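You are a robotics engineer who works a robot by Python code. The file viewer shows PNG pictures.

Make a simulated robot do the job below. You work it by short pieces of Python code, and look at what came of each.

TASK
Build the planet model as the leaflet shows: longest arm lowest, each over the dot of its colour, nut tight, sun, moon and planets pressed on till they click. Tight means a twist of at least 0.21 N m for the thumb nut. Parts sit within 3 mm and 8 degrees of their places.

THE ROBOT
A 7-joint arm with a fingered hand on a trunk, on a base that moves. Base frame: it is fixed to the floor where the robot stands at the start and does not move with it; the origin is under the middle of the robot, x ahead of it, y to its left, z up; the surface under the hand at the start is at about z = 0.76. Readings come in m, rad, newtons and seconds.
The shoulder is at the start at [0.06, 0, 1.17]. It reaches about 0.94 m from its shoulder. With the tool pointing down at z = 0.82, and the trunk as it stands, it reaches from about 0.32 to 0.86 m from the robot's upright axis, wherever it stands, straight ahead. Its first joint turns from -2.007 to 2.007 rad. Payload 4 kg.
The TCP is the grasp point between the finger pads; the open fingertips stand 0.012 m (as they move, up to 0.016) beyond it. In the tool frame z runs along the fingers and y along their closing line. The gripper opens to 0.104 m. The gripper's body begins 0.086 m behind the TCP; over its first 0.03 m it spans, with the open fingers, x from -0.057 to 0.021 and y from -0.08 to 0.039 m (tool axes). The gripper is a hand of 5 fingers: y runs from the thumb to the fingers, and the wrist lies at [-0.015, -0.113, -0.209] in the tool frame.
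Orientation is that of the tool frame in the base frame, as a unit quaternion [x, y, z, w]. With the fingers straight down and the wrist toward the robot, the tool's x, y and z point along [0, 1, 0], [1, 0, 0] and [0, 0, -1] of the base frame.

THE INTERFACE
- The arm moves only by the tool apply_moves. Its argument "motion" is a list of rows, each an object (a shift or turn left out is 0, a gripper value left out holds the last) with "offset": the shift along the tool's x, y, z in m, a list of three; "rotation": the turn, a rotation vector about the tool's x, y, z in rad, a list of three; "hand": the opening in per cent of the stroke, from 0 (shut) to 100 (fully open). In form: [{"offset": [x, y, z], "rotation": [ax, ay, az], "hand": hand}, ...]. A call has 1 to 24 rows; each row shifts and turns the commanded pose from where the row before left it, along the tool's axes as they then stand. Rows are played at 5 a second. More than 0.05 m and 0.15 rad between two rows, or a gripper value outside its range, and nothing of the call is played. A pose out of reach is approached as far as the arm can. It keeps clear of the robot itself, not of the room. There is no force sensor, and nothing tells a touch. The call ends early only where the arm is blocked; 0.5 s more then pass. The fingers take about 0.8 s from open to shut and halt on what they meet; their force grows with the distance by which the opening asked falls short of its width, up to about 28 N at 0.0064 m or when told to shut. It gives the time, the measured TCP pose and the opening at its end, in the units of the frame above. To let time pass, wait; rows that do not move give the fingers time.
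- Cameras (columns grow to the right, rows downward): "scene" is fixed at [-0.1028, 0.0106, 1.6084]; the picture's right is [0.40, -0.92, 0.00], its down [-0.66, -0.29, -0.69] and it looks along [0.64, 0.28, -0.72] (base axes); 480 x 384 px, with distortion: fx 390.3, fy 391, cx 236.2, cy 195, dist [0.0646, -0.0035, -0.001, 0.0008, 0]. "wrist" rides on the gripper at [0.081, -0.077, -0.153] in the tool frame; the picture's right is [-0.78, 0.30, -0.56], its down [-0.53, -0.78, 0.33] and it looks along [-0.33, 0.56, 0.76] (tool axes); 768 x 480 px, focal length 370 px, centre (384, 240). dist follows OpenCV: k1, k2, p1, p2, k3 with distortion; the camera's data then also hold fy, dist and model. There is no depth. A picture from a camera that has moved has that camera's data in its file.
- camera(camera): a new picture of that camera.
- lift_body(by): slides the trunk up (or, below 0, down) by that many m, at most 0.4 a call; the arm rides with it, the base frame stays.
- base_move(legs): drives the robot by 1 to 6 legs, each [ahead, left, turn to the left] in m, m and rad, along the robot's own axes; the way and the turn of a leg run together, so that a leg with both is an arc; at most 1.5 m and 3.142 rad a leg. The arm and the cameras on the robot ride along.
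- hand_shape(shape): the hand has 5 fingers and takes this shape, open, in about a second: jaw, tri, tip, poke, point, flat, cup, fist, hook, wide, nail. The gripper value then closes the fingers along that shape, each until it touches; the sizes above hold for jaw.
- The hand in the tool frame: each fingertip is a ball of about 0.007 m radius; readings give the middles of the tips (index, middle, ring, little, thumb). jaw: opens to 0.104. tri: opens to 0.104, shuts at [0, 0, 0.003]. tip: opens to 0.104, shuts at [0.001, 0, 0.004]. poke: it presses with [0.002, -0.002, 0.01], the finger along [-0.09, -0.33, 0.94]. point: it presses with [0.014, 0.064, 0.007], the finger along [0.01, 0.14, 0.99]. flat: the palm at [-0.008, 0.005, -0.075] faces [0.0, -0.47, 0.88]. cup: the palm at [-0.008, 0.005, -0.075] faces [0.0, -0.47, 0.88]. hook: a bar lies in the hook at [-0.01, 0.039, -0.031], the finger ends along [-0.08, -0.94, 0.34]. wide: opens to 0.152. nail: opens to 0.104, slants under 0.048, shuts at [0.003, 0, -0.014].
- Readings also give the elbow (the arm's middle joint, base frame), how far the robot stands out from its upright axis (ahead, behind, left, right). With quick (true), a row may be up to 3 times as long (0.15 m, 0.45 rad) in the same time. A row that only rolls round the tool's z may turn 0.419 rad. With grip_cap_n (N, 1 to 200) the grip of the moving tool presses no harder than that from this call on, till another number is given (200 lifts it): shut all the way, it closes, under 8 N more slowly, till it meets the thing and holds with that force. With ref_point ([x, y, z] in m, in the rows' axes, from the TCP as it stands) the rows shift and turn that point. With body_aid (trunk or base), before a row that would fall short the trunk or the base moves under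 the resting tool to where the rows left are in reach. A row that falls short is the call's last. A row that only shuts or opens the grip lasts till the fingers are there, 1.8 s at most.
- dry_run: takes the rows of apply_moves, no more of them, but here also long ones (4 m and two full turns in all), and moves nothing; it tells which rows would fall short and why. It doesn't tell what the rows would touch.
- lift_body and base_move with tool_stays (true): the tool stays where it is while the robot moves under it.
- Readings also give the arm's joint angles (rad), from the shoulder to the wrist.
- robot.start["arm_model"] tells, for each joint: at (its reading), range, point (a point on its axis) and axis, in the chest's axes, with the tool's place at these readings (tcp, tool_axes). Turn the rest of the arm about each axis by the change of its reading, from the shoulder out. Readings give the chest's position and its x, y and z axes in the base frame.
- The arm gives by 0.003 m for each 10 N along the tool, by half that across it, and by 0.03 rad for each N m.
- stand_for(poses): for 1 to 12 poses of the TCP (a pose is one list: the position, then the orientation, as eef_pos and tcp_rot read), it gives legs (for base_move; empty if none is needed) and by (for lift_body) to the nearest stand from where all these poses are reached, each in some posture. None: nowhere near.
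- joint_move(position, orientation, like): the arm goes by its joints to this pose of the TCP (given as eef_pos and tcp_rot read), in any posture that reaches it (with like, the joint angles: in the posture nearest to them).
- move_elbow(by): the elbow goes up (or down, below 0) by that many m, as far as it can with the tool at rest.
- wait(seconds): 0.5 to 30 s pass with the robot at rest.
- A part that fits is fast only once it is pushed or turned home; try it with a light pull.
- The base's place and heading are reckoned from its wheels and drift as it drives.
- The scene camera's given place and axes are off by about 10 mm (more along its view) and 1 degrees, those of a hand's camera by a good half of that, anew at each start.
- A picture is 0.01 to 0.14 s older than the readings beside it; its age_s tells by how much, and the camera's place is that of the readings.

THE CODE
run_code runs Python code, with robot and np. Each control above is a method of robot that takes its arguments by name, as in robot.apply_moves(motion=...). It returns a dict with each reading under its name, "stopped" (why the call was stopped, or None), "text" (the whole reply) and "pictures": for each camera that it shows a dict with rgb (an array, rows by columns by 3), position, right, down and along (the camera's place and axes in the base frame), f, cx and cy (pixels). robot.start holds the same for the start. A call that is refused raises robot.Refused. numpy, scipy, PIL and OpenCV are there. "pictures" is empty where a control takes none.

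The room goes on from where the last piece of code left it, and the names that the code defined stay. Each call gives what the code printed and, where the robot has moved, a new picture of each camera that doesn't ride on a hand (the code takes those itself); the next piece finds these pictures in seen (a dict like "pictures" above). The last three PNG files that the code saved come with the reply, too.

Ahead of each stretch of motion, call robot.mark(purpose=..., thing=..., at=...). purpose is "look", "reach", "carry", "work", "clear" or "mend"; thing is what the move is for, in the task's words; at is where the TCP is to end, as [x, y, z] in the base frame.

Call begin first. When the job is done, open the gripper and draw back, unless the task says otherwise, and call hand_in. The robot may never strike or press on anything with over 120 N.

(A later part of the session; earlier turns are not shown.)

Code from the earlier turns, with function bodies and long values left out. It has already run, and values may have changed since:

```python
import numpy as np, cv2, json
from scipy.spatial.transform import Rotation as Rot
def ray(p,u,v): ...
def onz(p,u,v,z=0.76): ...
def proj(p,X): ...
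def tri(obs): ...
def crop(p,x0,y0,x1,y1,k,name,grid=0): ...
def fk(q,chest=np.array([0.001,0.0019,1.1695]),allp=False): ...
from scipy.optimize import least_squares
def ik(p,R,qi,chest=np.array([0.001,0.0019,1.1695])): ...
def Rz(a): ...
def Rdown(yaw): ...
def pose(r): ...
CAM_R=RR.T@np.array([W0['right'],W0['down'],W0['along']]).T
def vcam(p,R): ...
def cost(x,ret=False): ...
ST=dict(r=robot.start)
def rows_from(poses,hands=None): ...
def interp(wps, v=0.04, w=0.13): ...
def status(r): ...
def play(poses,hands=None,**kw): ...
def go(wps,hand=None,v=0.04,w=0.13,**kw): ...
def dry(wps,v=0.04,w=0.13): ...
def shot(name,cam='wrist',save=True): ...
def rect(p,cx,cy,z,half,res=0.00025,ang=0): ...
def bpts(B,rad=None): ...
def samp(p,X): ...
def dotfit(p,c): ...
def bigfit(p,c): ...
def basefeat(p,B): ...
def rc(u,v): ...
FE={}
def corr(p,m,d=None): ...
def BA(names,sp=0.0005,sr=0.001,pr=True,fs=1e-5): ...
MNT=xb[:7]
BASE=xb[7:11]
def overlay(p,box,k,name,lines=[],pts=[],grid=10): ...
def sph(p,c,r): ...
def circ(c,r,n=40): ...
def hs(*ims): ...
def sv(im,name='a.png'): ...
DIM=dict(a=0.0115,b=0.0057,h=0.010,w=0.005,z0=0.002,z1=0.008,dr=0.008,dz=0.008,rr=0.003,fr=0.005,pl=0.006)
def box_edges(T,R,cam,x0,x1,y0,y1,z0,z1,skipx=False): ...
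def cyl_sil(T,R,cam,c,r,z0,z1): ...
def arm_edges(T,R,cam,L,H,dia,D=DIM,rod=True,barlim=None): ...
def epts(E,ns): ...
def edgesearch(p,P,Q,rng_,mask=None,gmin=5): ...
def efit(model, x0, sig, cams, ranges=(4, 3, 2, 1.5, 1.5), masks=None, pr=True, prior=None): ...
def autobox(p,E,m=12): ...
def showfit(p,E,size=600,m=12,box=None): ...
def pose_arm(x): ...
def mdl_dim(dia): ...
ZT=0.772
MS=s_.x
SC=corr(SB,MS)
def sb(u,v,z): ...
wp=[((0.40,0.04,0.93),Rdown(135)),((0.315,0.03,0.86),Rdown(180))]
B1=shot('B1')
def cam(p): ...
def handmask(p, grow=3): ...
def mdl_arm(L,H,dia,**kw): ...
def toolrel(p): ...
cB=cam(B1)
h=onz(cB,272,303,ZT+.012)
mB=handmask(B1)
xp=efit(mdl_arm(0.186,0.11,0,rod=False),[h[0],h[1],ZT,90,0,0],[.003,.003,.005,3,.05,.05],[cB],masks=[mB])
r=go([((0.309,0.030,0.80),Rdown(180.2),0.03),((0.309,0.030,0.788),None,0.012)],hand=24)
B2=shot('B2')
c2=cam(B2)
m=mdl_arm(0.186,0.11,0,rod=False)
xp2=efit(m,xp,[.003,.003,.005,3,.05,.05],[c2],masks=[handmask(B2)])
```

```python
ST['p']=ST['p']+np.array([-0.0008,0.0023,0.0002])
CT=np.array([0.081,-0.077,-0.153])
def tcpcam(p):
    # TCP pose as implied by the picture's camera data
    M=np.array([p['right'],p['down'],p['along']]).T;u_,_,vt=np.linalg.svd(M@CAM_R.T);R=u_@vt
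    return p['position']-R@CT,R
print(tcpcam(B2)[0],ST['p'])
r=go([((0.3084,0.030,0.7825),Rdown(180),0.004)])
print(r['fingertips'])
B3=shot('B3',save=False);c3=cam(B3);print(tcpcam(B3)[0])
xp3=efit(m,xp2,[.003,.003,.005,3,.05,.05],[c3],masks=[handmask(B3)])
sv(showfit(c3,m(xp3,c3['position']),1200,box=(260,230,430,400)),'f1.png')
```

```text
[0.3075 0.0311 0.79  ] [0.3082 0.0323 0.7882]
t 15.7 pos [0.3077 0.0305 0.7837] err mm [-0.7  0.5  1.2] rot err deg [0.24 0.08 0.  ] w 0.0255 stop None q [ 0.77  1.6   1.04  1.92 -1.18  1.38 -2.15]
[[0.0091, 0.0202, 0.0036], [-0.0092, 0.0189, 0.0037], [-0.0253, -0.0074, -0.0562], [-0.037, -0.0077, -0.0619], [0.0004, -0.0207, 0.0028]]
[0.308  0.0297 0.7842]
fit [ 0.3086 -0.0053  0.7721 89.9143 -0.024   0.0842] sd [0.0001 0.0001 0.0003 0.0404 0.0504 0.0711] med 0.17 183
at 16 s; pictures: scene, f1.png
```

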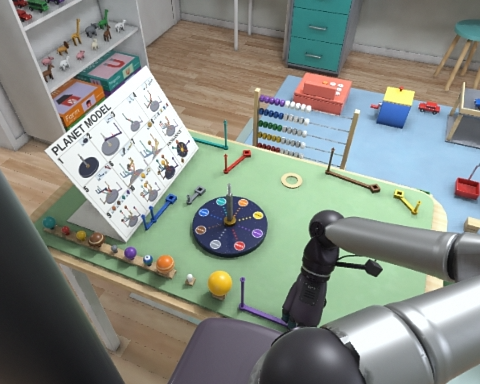

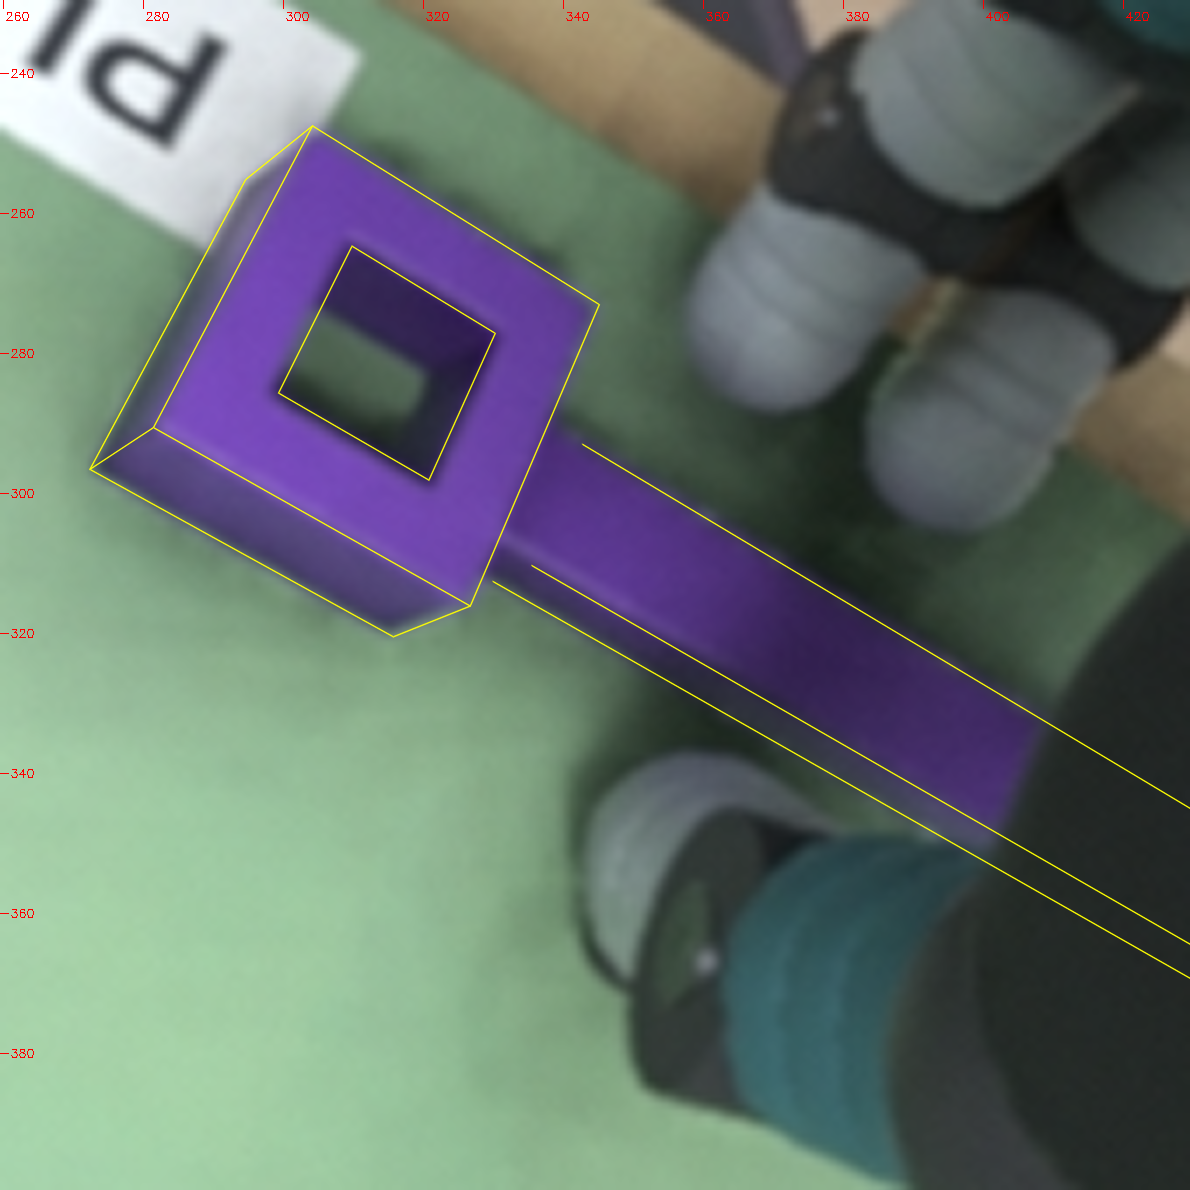

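```python
def grip(h,n=1,**kw):
    return play([(ST['p'],ST['R'])]*n,[h]+[None]*(n-1),**kw)
def inhand(p,x):
    c=cam(p);T,R=pose_arm(x);tp,tR=tcpcam(p)
    return tR.T@(T-tp),np.degrees(Rot.from_matrix(R@Rz(x[3]).T).as_rotvec())
r=grip(0);print(r['fingertips'])
robot.mark(purpose='carry',thing='purple arm',at=[0.515,0.268,0.815])
r=go([(ST['p']+[0,0,0.012],None,0.006),(ST['p']+[0,0,0.04],None,0.015)]);print(r['fingertips'])
B4=shot('B4');c4=cam(B4);x0=xp3.copy();x0[:3]+=tcpcam(B4)[0]-tcpcam(B3)[0]
xp4=efit(m,x0,[.003,.003,.003,3,3,3],[c4],masks=[handmask(B4)],ranges=(6,4,3,2,1.5,1.5));print(inhand(B3,xp3),inhand(B4,xp4))
sv(showfit(c4,m(xp4,c4['position']),1200),'f1.png')
```

```text
t 17.2 pos [0.3077 0.0303 0.7842] err mm [-0.7  0.3  1.7] rot err deg [0.24 0.08 0.  ] w 0.0043 stop None q [ 0.77  1.6   1.04  1.92 -1.18  1.38 -2.15]
[[0.0085, 0.0081, 0.004], [-0.0089, 0.0069, 0.0032], [-0.0247, -0.0077, -0.0575], [-0.0367, -0.0081, -0.0644], [0.0004, -0.0111, 0.0032]]
t 18.6 pos [0.3093 0.029  0.8238] err mm [ 0.9 -1.   1.3] rot err deg [0.24 0.08 0.  ] w 0.0002 stop None q [ 0.8   1.53  1.11  1.96 -1.12  1.43 -2.13]
[[0.0078, 0.004, 0.0041], [-0.0095, 0.0033, 0.0038], [-0.0256, -0.0065, -0.0557], [-0.036, -0.0083, -0.0623], [-0.0001, -0.0042, 0.0028]]
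fit [ 0.3084 -0.0112  0.8128 94.381   4.0015 13.6926] sd [0.0003 0.0002 0.0009 0.5848 1.0569 0.7568] med 0.19 70
(array([ 0.0351, -0.0005,  0.0119]), array([0.0241, 0.0842, 0.    ])) (array([0.0375, 0.0002, 0.0098]), array([-5.0163, 13.3428, -0.4781]))
at 19 s; pictures: scene, B4.png, f1.png
```

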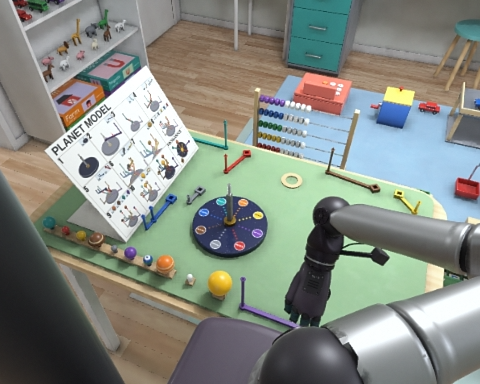

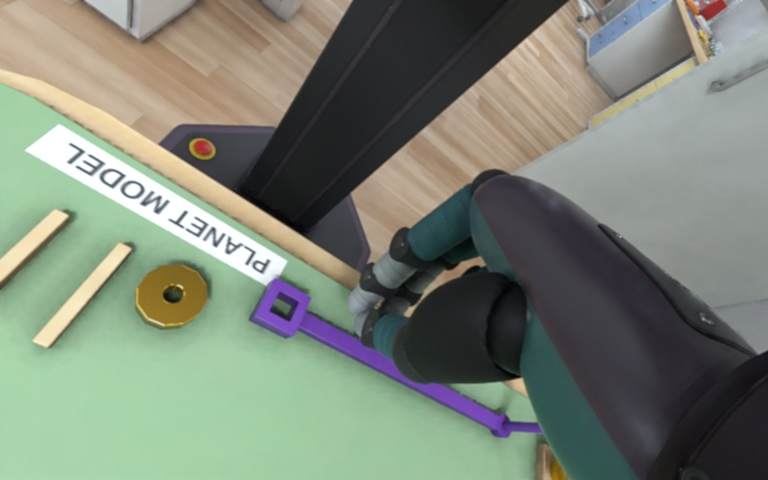

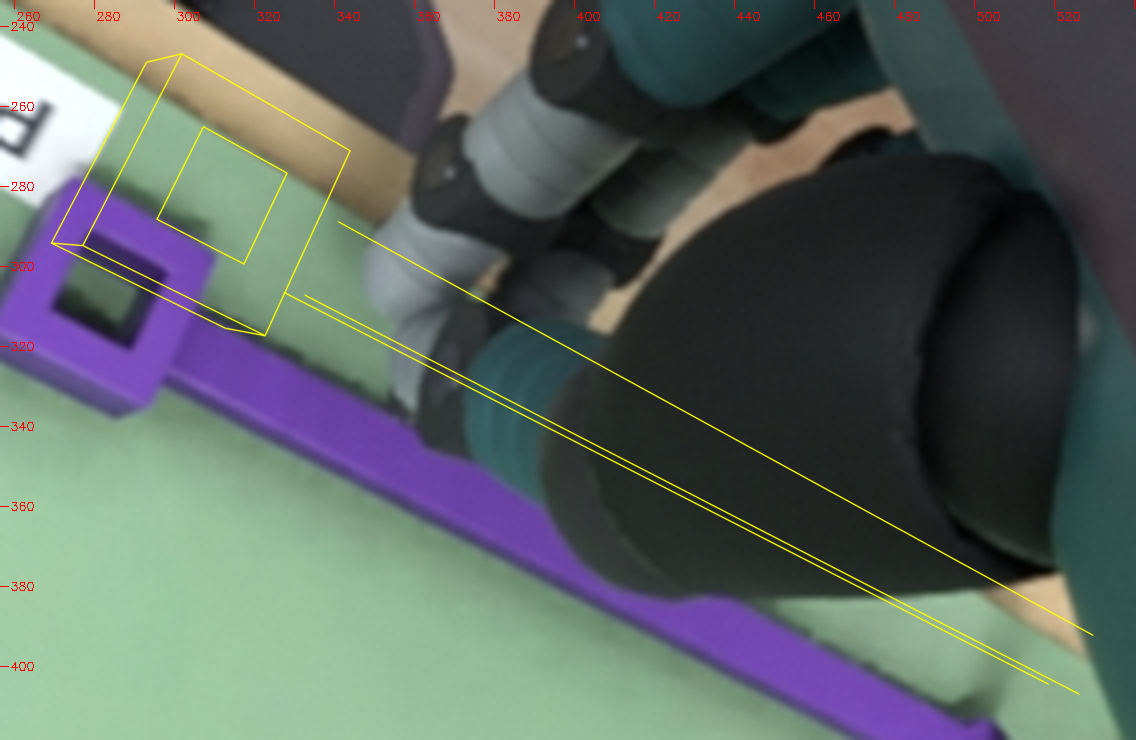

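```python
h=onz(c4,281,306,ZT+.012);t_=onz(c4,500,426,ZT+.006);a=np.degrees(np.arctan2(*(t_-h)[1::-1]));print(h,t_,a,np.linalg.norm((t_-h)[:2]))
m=mdl_arm(0.182,0.11,0,rod=False)
xp4=efit(m,[h[0],h[1],ZT,a,0,0],[.003,.003,.0005,3,.05,.05],[c4],masks=[handmask(B4)])
def Rt(yaw,t): return Rdown(yaw)@Rot.from_euler('y',t,degrees=True).as_matrix()
PIN=np.array([0.001,0,0.004])
Rg=Rt(xp4[3]+90,24);pg=np.array([xp4[0],xp4[1],ZT+0.008])-Rg@PIN
print(pg)
dry([(pg+[0,0,0.03],Rg),(pg,Rg),(pg+[0,0,0.17],Rg),((0.42,0.15,0.96),Rt(90,24)),((0.5176,0.3033,0.95),Rt(-3.8,24)),((0.5176,0.3033,0.81),Rt(-3.8,24))])
robot.mark(purpose='mend',thing='purple arm',at=pg.tolist())
r=robot.hand_shape(shape='tip');ST['r']=r;print(r['fingertips'])
r=go([(pg+[0,0,0.02],Rg)],hand=38);print(r['fingertips'])
B5=shot('B5');c5=cam(B5)
xp5=efit(m,xp4,[.003,.003,.003,3,.05,.05],[c5],masks=[handmask(B5)])
sv(showfit(c5,m(xp5,c5['position']),1200),'f1.png')
```

```text
[ 0.3137 -0.0092  0.784 ] [0.3116 0.1725 0.778 ] 90.67348154594752 0.1817596182135859
fit [ 0.3126 -0.0076  0.7715 90.9127 -0.011   0.0343] sd [0.0002 0.0001 0.0005 0.0607 0.0534 0.099 ] med 0.24 169
[ 0.3126 -0.0051  0.7832]
every row is in reach
fingertips at the last pose, as now bent (base frame): [[0.522, 0.312, 0.811], [0.52, 0.297, 0.804], [0.508, 0.258, 0.852], [0.506, 0.246, 0.853], [0.514, 0.305, 0.808]]
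[[0.0009, 0.0582, 0.0026], [-0.0094, -0.0062, -0.0442], [-0.0256, -0.0065, -0.0557], [-0.036, -0.0083, -0.0623], [-0.0013, -0.0557, 0.0024]]
t 21.1 pos [ 0.3144 -0.0052  0.8046] err mm [ 1.8 -0.1  1.4] rot err deg [ 0.01  0.17 -0.12] w 0.0368 stop None q [ 0.56  1.5   0.95  1.87 -1.17  1.53 -1.87]
[[0.0002, 0.0261, 0.0037], [-0.0087, -0.0035, -0.0465], [-0.0246, -0.0064, -0.0554], [-0.036, -0.0083, -0.0623], [0.0002, -0.0271, 0.0029]]
fit [ 0.3126 -0.0057  0.7728 90.8022 -0.0107  0.0386] sd [0.0003 0.0001 0.0007 0.142  0.05   0.0505] med 0.25 87
at 21 s; pictures: scene, B5.png, f1.png
```

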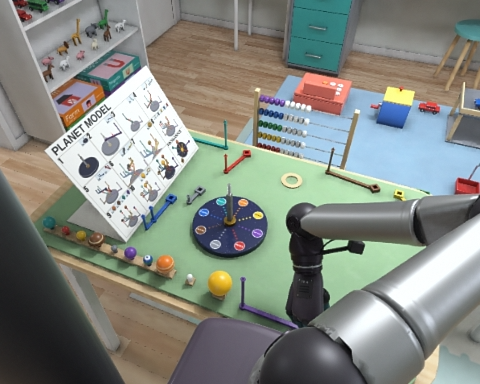

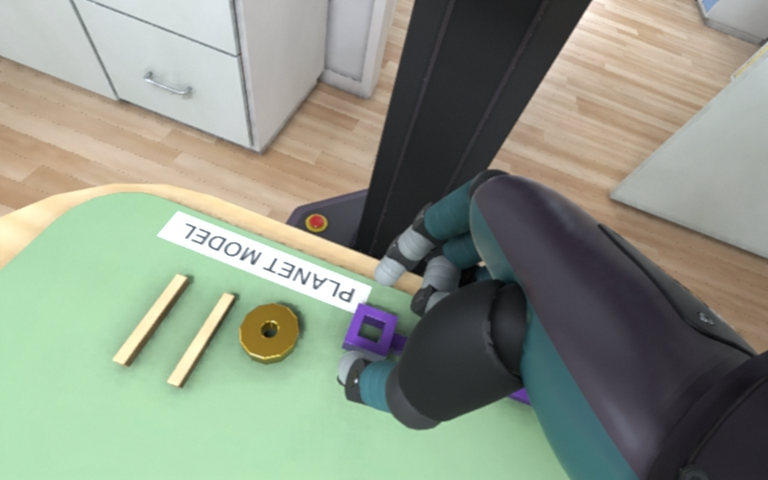

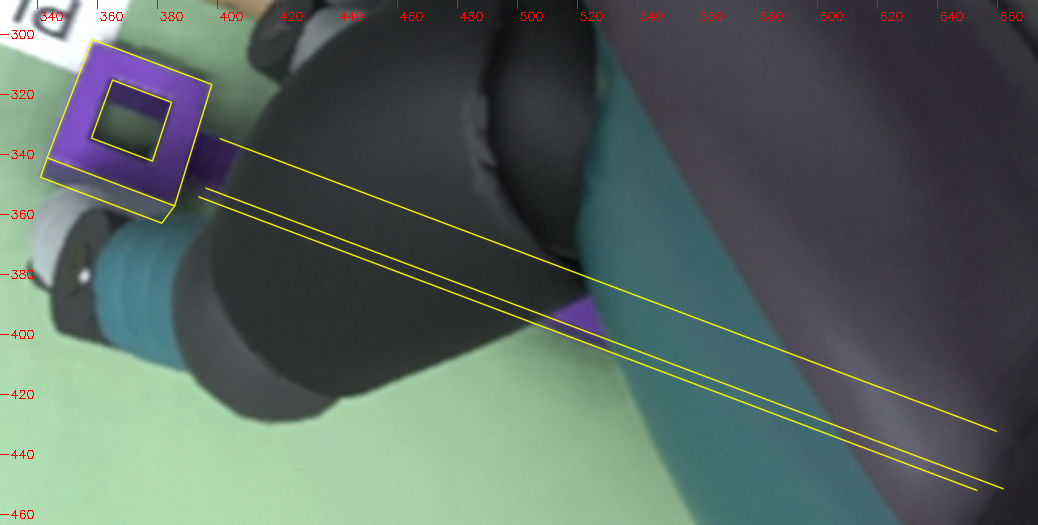

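```python
PIN=np.array([0.0002,0,0.0033])
pg=np.array([0.3126,-0.0062,ZT+0.0072])-Rg@PIN
r=go([(pg+[0,0,0.005],Rg,0.015),(pg,Rg,0.005)]);print(r['fingertips'])
B6=shot('B6',save=False);c6=cam(B6)
xp6=efit(m,xp5,[.003,.003,.002,3,.05,.05],[c6],masks=[handmask(B6)])
tp,tR=tcpcam(B6);print('pinch',tp+tR@PIN,'rel hub mm',(tp+tR@PIN-xp6[:3])*1e3)
sv(showfit(c6,m(xp6,c6['position']),900,box=(320,240,450,400)),'f1.png')
```

```text
t 22.4 pos [ 0.3141 -0.0043  0.7829] err mm [1.5 0.4 0.8] rot err deg [ 0.01  0.17 -0.12] w 0.0383 stop None q [ 0.54  1.57  0.92  1.82 -1.23  1.51 -1.87]
[[0.0002, 0.027, 0.0044], [-0.0087, -0.0035, -0.0465], [-0.0246, -0.0064, -0.0554], [-0.036, -0.0083, -0.0623], [0.0002, -0.0271, 0.0029]]
fit [ 0.3126 -0.0051  0.7723 90.8685 -0.0116  0.0556] sd [0.0002 0.0001 0.0005 0.2706 0.05   0.0588] med 0.19 129
pinch [ 0.3128 -0.0075  0.7797] rel hub mm [ 0.2408 -2.3484  7.3525]
at 22 s; pictures: scene, f1.png
```

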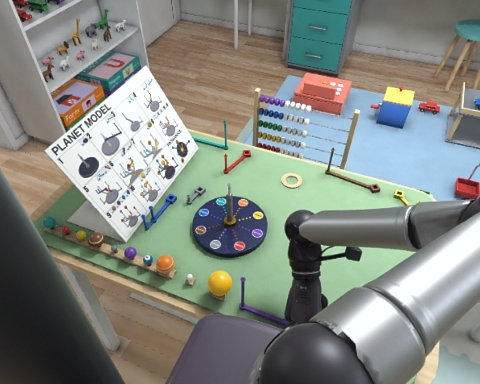

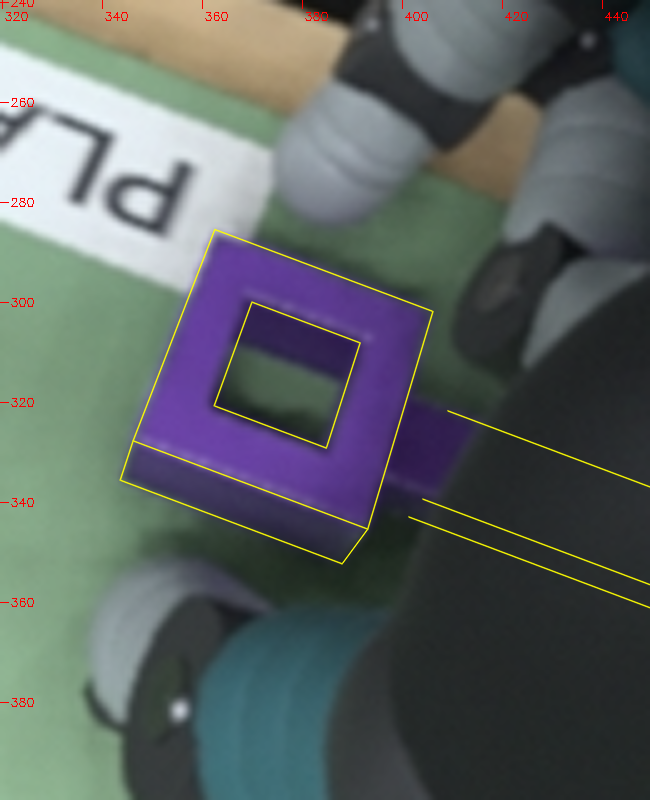

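```python
r=play([(ST['p']+[0,0.0028,0],ST['R']),(ST['p']+[0,0.0028,0],ST['R'])],[None,0]);print(r['fingertips'])
B7=shot('B7',save=False);c7=cam(B7)
xp7=efit(m,xp6,[.003,.003,.002,3,1,1],[c7],masks=[handmask(B7,0)]);print(inhand(B7,xp7))
robot.mark(purpose='carry',thing='purple arm',at=[0.517,0.303,0.812])
r=go([(ST['p']+[0,0,0.012],None,0.006),(ST['p']+[0,0,0.05],None,0.02)]);print(r['fingertips'])
B8=shot('B8');c8=cam(B8);x0=xp7.copy();x0[:3]+=tcpcam(B8)[0]-tcpcam(B7)[0]
xp8=efit(m,x0,[.003,.003,.003,3,3,3],[c8],masks=[handmask(B8,0)]);print(inhand(B8,xp8))
sv(hs(showfit(c7,m(xp7,c7['position']),900,box=(320,240,560,430)),showfit(c8,m(xp8,c8['position']),900,box=(320,240,560,430))),'f1.png')
```

```text
t 24.1 pos [ 0.3127 -0.0028  0.7818] err mm [ 0.1 -0.9 -0.3] rot err deg [-0.    0.19 -0.04] w 0.0139 stop None q [ 0.53  1.58  0.92  1.81 -1.23  1.51 -1.87]
[[0.0008, 0.015, 0.004], [-0.0085, -0.0044, -0.054], [-0.0251, -0.007, -0.0619], [-0.0357, -0.0083, -0.0672], [0.0, -0.0166, 0.0029]]
fit [ 0.3114 -0.005   0.7705 92.3449  0.5645  0.409 ] sd [0.0003 0.0002 0.0007 0.4376 1.0546 1.0632] med 0.13 56
(array([-0.0028,  0.0029,  0.0104]), array([-0.5807,  0.3856, -0.002 ]))
t 25.5 pos [ 0.3126 -0.001   0.8331] err mm [0.  0.9 1. ] rot err deg [ 0.15  0.19 -0.04] w 0.0138 stop None q [ 0.57  1.46  1.    1.9  -1.13  1.57 -1.85]
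[[0.0012, 0.0141, 0.0038], [-0.0092, -0.0033, -0.06], [-0.0254, -0.0042, -0.0658], [-0.0369, -0.0056, -0.0712], [0.0021, -0.0174, 0.0027]]
fit [ 0.3103 -0.004   0.8233 90.639  -1.5436  0.0708] sd [0.0004 0.0003 0.0009 0.7621 1.5453 2.5665] med 0.22 48
(array([-0.0017,  0.0029,  0.0081]), array([1.5428, 0.088 , 0.001 ]))
at 26 s; pictures: scene, B8.png, f1.png
```

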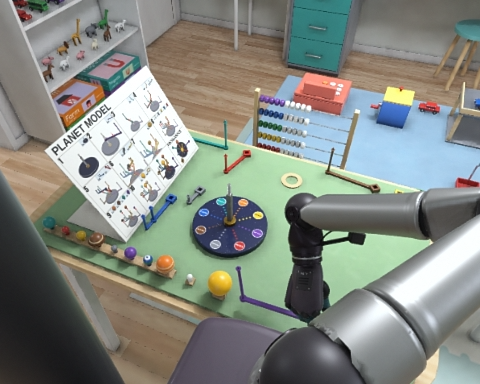

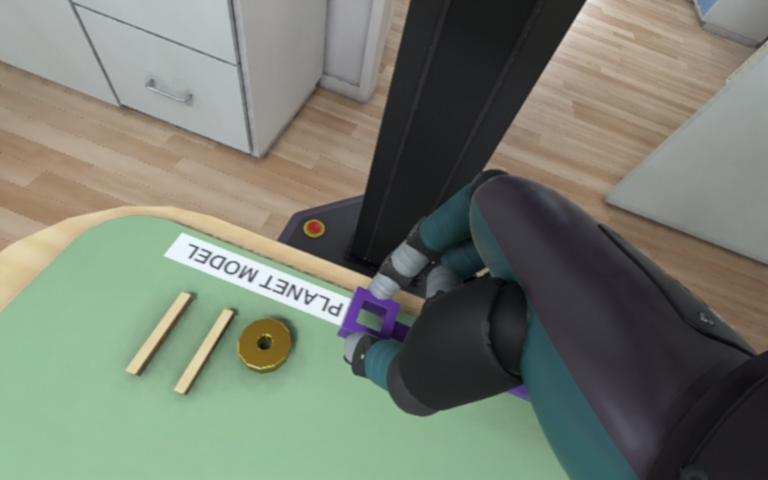

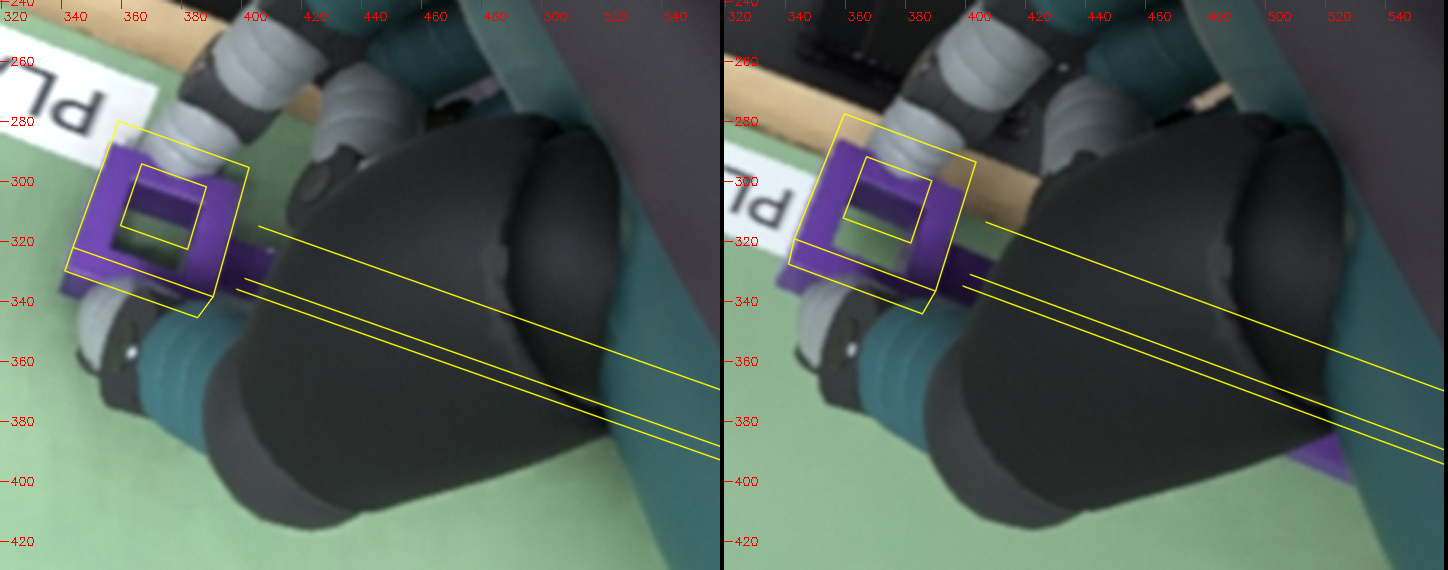

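```python
def escore(model,x,cams,masks=None):
    s=0
    for j,p in enumerate(cams):
        E=model(x,p['position']);ns=[int(np.clip(np.linalg.norm(np.diff(np.atleast_2d(proj(p,e[:2])),axis=0))/2.5,1,25)) for e in E]
        P,Q=epts(E,ns);tg,n,w=edgesearch(p,P,Q,1.5,None if masks is None else masks[j])
        s+=np.sum(w*np.exp(-0.5*(((proj(p,P)-tg)*n).sum(1)/0.5)**2))
    return s
def mfit(model,x0,sig,cams,masks=None,n=12,spread=1.0,seed=0,ranges=(3,2,1.5)):
    rg=np.random.default_rng(seed);res=[]
    for k in range(n):
        xs=np.array(x0,float)+(0 if k==0 else spread*rg.normal(0,1,len(x0))*np.array(sig)*0.6)
        try: x=efit(model,xs,sig,cams,ranges=ranges,masks=masks,pr=False,prior=x0)
        except Exception as e: continue
        res.append((escore(model,x,cams,masks)-0.5*np.sum(((x-x0)/sig)**2),x))
    res.sort(key=lambda a:-a[0]);print('scores',[round(a[0],1) for a in res[:5]])
    return efit(model,res[0][1],sig,cams,ranges=(1.5,1.2),masks=masks,prior=x0)
def colmask(p,col,tol=0.09):
    # True where the picture is far from any pixel of this hue
    im=p['rgb'].astype(np.float32)+8;ch=im/im.sum(-1,keepdims=True);c=np.array(col,float)+8;c/=c.sum()
    return ~(cv2.dilate((np.linalg.norm(ch-c,axis=-1)<tol).astype(np.uint8),np.ones((5,5),np.uint8))>0)
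S8=corr(dict(seen['scene']),MS)
print(B8['rgb'][305,353],B8['rgb'][325,400])
PUR=(90,45,140)
x0=xp8.copy();x0[:3]=onz(c8,371,314,0.833)-[0,0,.012];x0[4]=4
xp8=mfit(m,x0,[.002,.002,.002,2,5,3],[c8],masks=[colmask(B8,PUR)]);print(inhand(B8,xp8))
mfull=mdl_arm(0.182,0.10,0)
a=showfit(c8,m(xp8,c8['position']),900,box=(320,260,560,430));b=showfit(S8,mfull(xp8,S8['position']),700,box=(225,255,315,335));c=showfit(SC,mfull(xp,SC['position']),700,box=(225,255,315,335))
sv(hs(a,b,c),'f1.png');sv(crop(B8,325,270,425,370,10,None,10),'f2.png')
```

```text
[ 99  64 155] [38 23 62]
scores [np.float64(54.8), np.float64(53.1), np.float64(48.1), np.float64(46.6), np.float64(45.7)]
fit [ 0.3155 -0.0047  0.8221 89.2549  2.4273 -6.4608] sd [0.0005 0.0001 0.0008 0.3063 0.5156 1.0758] med 0.21 84
(array([-0.0015, -0.0023,  0.0095]), array([-2.5085, -6.4278,  0.1369]))
at 26 s; pictures: f1.png, f2.png
```

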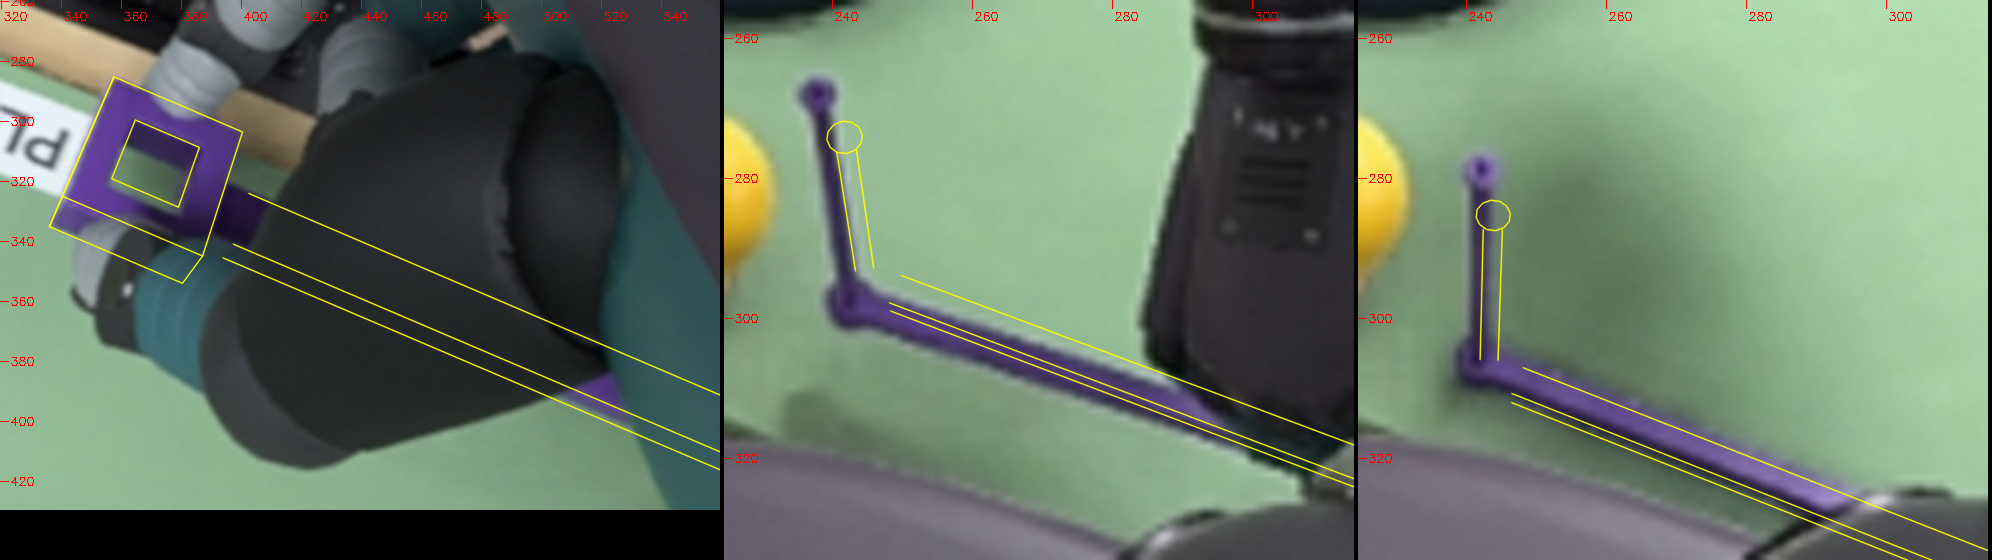

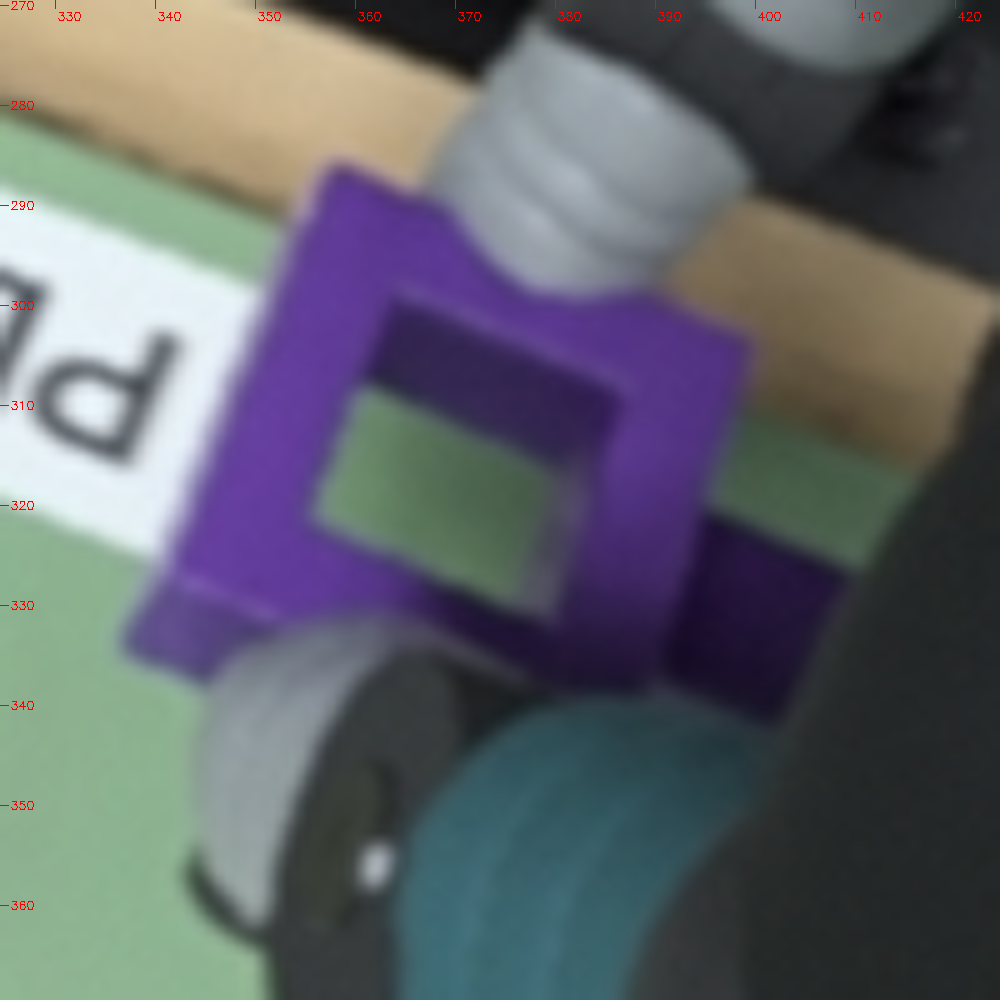

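```python
def hub_in_tool(p,x):
    tp,tR=tcpcam(p);T,R=pose_arm(x);return tR.T@(T-tp),tR.T@R
def x_from(T,R):
    e=Rot.from_matrix(R).as_euler('ZYX',degrees=True);return np.r_[T,e]
def predict(p,Hh):
    tp,tR=tcpcam(p);return x_from(tp+tR@Hh[0],tR@Hh[1])
def smooth(wps,v=0.045,w=0.14,it=2,ease=True):
    # rounded path through waypoints, cut in rows of even length with soft ends
    pts=[(ST['p'],ST['R'])]+[(np.array(a[0],float),a[1]) for a in wps]
    for i in range(1,len(pts)):
        if pts[i][1] is None: pts[i]=(pts[i][0],pts[i-1][1])
    mix=lambda A,B,t:(A[0]+(B[0]-A[0])*t,A[1]@Rot.from_rotvec(Rot.from_matrix(A[1].T@B[1]).as_rotvec()*t).as_matrix())
    dist=lambda A,B:max(np.linalg.norm(A[0]-B[0])/v,Rot.from_matrix(A[1].T@B[1]).magnitude()/w)
    for _ in range(it):
        new=[pts[0]]
        for i in range(1,len(pts)-1):
            new+=[mix(pts[i],pts[i-1],min(.25,0.6/max(dist(pts[i],pts[i-1]),1e-6))),mix(pts[i],pts[i+1],min(.25,0.6/max(dist(pts[i],pts[i+1]),1e-6)))]
        pts=new+[pts[-1]]
    s=np.r_[0,np.cumsum([dist(pts[i],pts[i+1])+1e-9 for i in range(len(pts)-1)])];Lt=s[-1]
    n=int(np.ceil(Lt+(1.3 if ease and Lt>1 else 0)));wts=np.ones(n)
    if ease and n>2: wts[0]=0.55;wts[-1]=0.35;wts[-2]=0.8
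    u=np.cumsum(wts)/wts.sum()*Lt;out=[]
    for x in u:
        i=min(np.searchsorted(s,x,side='right')-1,len(pts)-2);out.append(mix(pts[i],pts[i+1],min(1,(x-s[i])/(s[i+1]-s[i]))))
    return out
def fly(wps,hand=None,v=0.045,w=0.14,at=0,**kw):
    ps=smooth(wps,v,w);hs_=None
    if hand is not None:
        hs_=[None]*len(ps);hs_[min(at,len(ps)-1) if at>=0 else max(0,len(ps)+at)]=hand
    return play(ps,hs_,**kw)
Hh=hub_in_tool(B8,xp8)
Rp=Rt(-3.8+1.5,24);pp_=np.array([0.5176,0.3033,0.950])-Rp@Hh[0]
wp=[((0.325,0.01,0.91),Rt(170,24)),((0.42,0.13,0.965),Rt(90,24)),(pp_,Rp)]
print(len(smooth(wp)));dry(wp)
r=fly(wp)
C1=shot('C1');SC1=shot('SC1','scene',save=False);print(r['fingertips'])
```

```text
25
every row is in reach
fingertips at the last pose, as now bent (base frame): [[0.534, 0.303, 0.957], [0.516, 0.269, 1.011], [0.514, 0.251, 1.01], [0.513, 0.238, 1.01], [0.503, 0.304, 0.958]]
t 32.6 pos [0.5205 0.3019 0.9595] err mm [0.7 1.1 0.2] rot err deg [0.01 0.14 0.09] w 0.0136 stop None q [-0.46  0.67  0.1   1.93  0.47 -0.22  0.2 ]
[[0.0, 0.0142, 0.0042], [-0.0092, -0.0033, -0.06], [-0.0254, -0.0042, -0.0658], [-0.0369, -0.0056, -0.0712], [-0.0001, -0.0167, 0.0031]]
at 33 s; pictures: scene, C1.png
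```

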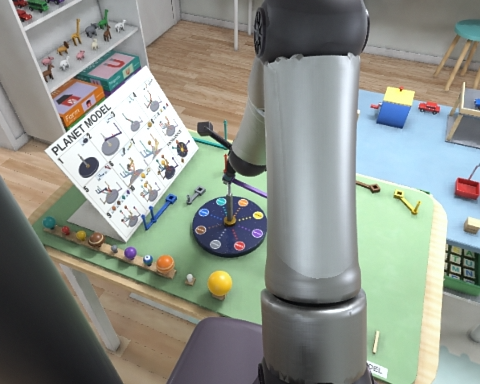

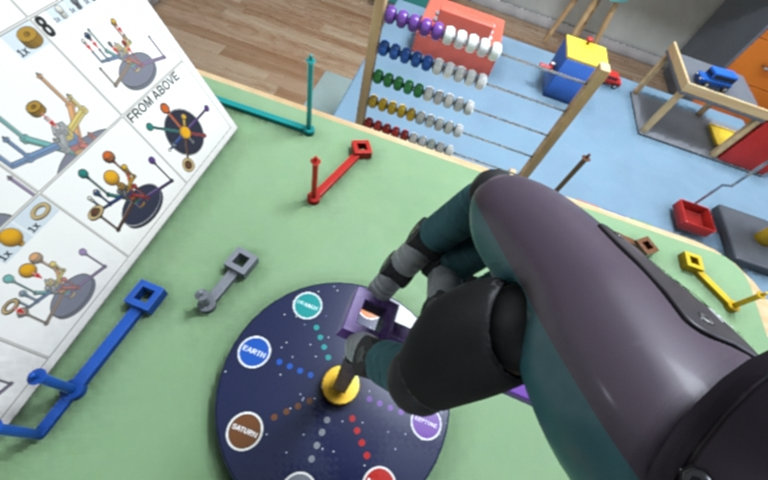

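```python
def findbase(p,B=None,search=0.004):
    B=BASE if B is None else B;c=cam(p);best={}
    f=basefeat(c,B)
    if len(f)<8:
        for dx in (-search,0,search):
            for dy in (-search,0,search):
                g=basefeat(c,B+np.array([dx,dy,0,0]))
                if len(g)>len(f): f=g
    return f
def locate(p,f,B=None,sp=0.001,sr=0.001,pr=True):
    # camera pose corrected so that the base's dots fit
    B=BASE if B is None else B;P3=bpts(B);ids=list(f);uv=np.array([f[i] for i in ids])
    s=least_squares(lambda d:np.r_[(proj(corr(p,MNT,d),P3[ids])-uv).ravel()/0.15,d[:3]/sp,d[3:]/sr],np.zeros(6),loss='soft_l1',f_scale=2,x_scale=1e-3)
    if pr: print('locate n',len(ids),'d mm/mrad',(s.x*1e3).round(2),'rms',(np.sqrt(np.mean(s.fun[:-6]**2))*.15).round(2))
    return corr(p,MNT,s.x),s.x
FE['C1']=findbase(C1);c1,d1=locate(C1,FE['C1'])
xb=BA(['w0','L1','A1','A2','C1'])
cc=cam(C1);x0=predict(C1,Hh)
xc=mfit(m,x0,[.001,.001,.001,2,3,3],[cc],masks=[colmask(C1,PUR,0.07)],n=6);print(x0,inhand(C1,xc))
Sx=corr(SC1,MS)
sv(hs(showfit(cc,m(xc,cc['position']),1200,box=(320,260,560,430)),showfit(Sx,m(xc,Sx['position']),700,box=(210,150,280,230))),'f1.png');sv(hs(crop(C1,325,270,425,410,7,None,10),crop(B8,490,370,550,420,7,None,10),crop(C1,490,370,550,420,7,None,10)),'f2.png')
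```

```text
locate n 24 d mm/mrad [ 0.86 -0.28 -0.1   0.34 -0.32 -0.89] rms 0.11
cost 57.74653930552027 311
mount [ 0.0048 -0.0023  0.0028  0.0031 -0.0006  0.0023  0.    ] [0.0008 0.0008 0.0011 0.0015 0.0014 0.0022 0.    ]
base [ 0.5175  0.3039  0.7882 -3.6963] [0.0006 0.0009 0.0018 0.1417]
rad [0.0278 0.0378 0.0477 0.0578 0.0815] 0.00039411069135500854
w0 [-0.53 -0.06 -0.09  0.03  0.79  0.51]
L1 [ 0.02  0.09 -0.09  0.11  0.04  0.61]
A1 [ 0.24  0.22  0.35  0.29 -0.15  0.08]
A2 [-0.12 -0.18 -0.02  0.22 -0.22 -0.51]
C1 [ 0.35 -0.07 -0.12  0.28 -0.42 -0.64]
scores [np.float64(3.6), np.float64(3.5), np.float64(3.4), np.float64(3.3), np.float64(2.8)]
fit [  0.5174   0.3053   0.9508 -94.2055   3.1056  -6.9674] sd [0.0005 0.0005 0.001  0.9546 2.5001 2.8404] med 0.1 4
[  0.5173   0.3052   0.9505 -93.7674   2.495   -6.7304] (array([-0.0013, -0.0022,  0.0093]), array([3.6043, 6.7194, 0.1888]))
at 33 s; pictures: f1.png, f2.png
```

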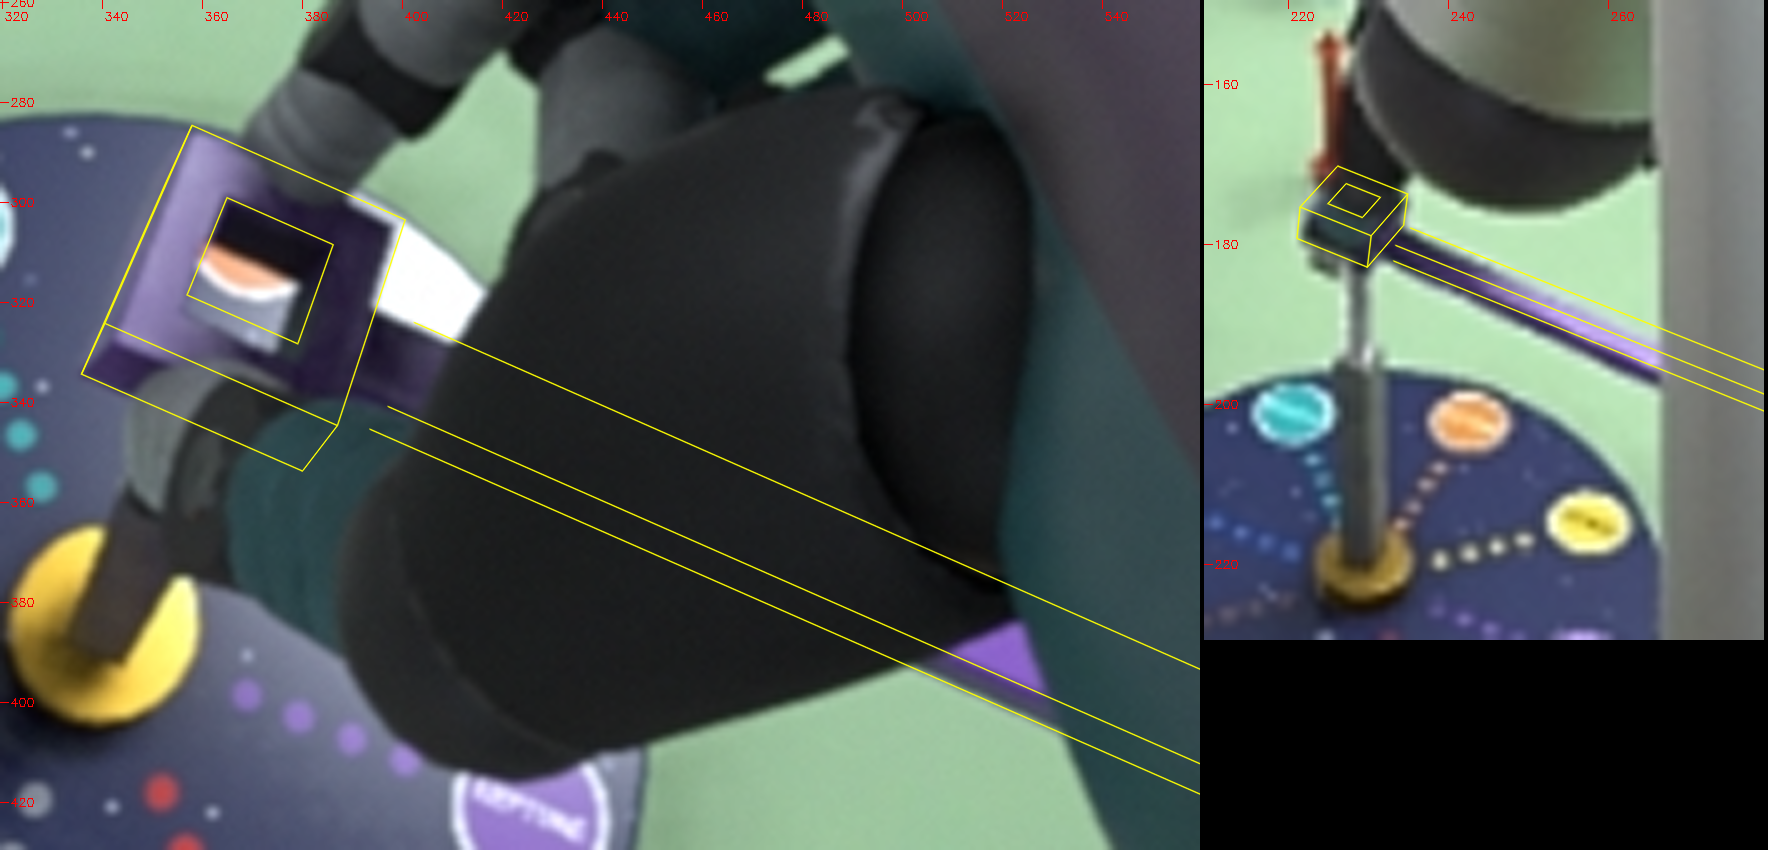

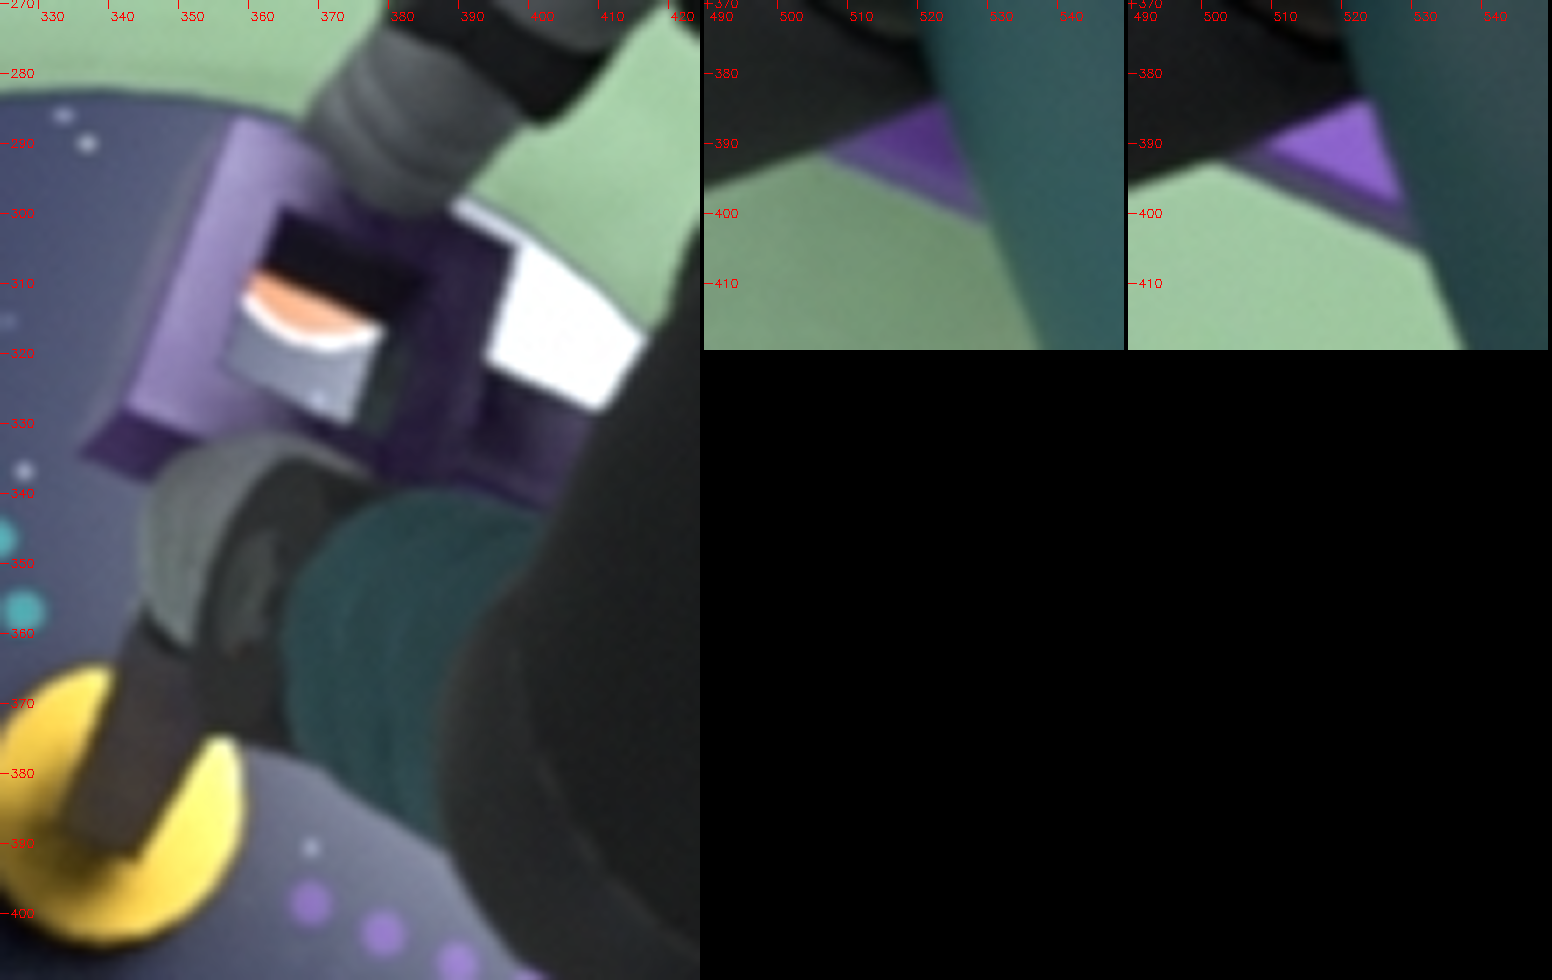

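```python
def arm_edges2(T,R,cam_,L,H,dia,D=DIM,rod=True,barlim=None):
    E=arm_edges(T,R,cam_,L,H,dia,D,rod,barlim)
    # lower rim of the hole's far walls, seen through the hole
    Rh=R@Rz(45 if dia else 0);c=Rh.T@(cam_-T);b=D['b'];h=D['h'];sh=c[:2]*h/max(c[2],1e-3)
    for ax in (0,1):
        if 0.0012<abs(sh[ax])<2*b-0.002 and abs(sh[1-ax])<2*b-0.003:
            e=np.zeros((2,3));e[:,ax]=-np.sign(sh[ax])*b;lo,hi=max(-b,-b-sh[1-ax]),min(b,b-sh[1-ax]);e[:,1-ax]=[lo,hi];E.append(e@Rh.T+T)
    return E
def mdl_arm(L,H,dia,**kw):
    def m(x,c):
        T,R=pose_arm(x);return arm_edges2(T,R,c,L,H,dia,**kw)
    return m
def polymask(polys,shape=(480,768),circles=()):
    mk=np.zeros(shape,np.uint8)
    for P in polys: cv2.fillPoly(mk,[np.array(P,np.int32)],1)
    for u,v,r_ in circles: cv2.circle(mk,(int(u),int(v)),int(r_),1,-1)
    return mk>0
BODY=[(768,340),(600,212),(520,170),(485,164),(440,200),(400,240),(420,290),(418,310),(408,325),(400,340),(385,380),(400,412),(430,419),(502,395),(523,382),(528,410),(568,480),(768,480)]
PM=polymask([BODY,[(342,340),(350,330),(365,328),(380,335),(400,336),(400,400),(342,375)],[(364,288),(372,298),(384,302),(394,297),(402,285),(420,260),(380,250)]])
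m=mdl_arm(0.182,0.115,0,rod=False)
print('lying check');efit(m,xp6,[.001,.001,.002,3,5,5],[c6],masks=[handmask(B6,0)],ranges=(2,1.5,1.2))
print('B8');efit(m,xp8,[.001,.001,.002,3,5,5],[c8],masks=[PM],ranges=(2,1.5,1.2))
MNT=xb[:7];BASE=xb[7:11];RAD=xb[11:16]
c1,d1=locate(C1,FE['C1'])
smask=~polymask([[(236,172),(265,184),(265,202),(236,190)]],(384,480))
x0=xc.copy();x0[4]=5
xc=mfit(m,x0,[.001,.001,.002,2,5,5],[c1],masks=[PM],n=4)
xc2=mfit(m,xc,[.001,.001,.002,2,5,5],[c1,Sx],masks=[PM,smask],n=4)
sv(hs(showfit(c1,m(xc2,c1['position']),1300,box=(320,270,540,420)),showfit(Sx,m(xc2,Sx['position']),700,box=(210,150,280,230))),'f1.png')
```

```text
lying check
fit [ 0.312  -0.005   0.7718 90.9078 -0.5014  1.717 ] sd [0.0002 0.0002 0.0005 0.4024 1.0416 0.3931] med 0.19 128
B8
fit [ 0.315  -0.0046  0.8217 89.5679  2.3012 -5.0704] sd [0.0004 0.0001 0.0007 0.2491 0.6171 1.1391] med 0.27 88
locate n 24 d mm/mrad [ 0.44 -0.09 -0.12  0.35 -0.16 -0.64] rms 0.11
scores [np.float64(45.4), np.float64(34.4), np.float64(34.3), np.float64(22.9)]
fit [  0.5175   0.3045   0.9532 -94.148    3.1562  -0.9486] sd [0.0004 0.0001 0.001  0.2545 0.5779 0.4727] med 0.24 84
scores [np.float64(52.8), np.float64(49.4), np.float64(48.1), np.float64(40.7)]
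fit [  0.5211   0.3047   0.9445 -94.1663   4.5866   1.4008] sd [0.0003 0.0001 0.0007 0.2368 0.5188 0.4863] med 0.26 111
at 33 s; pictures: f1.png
```

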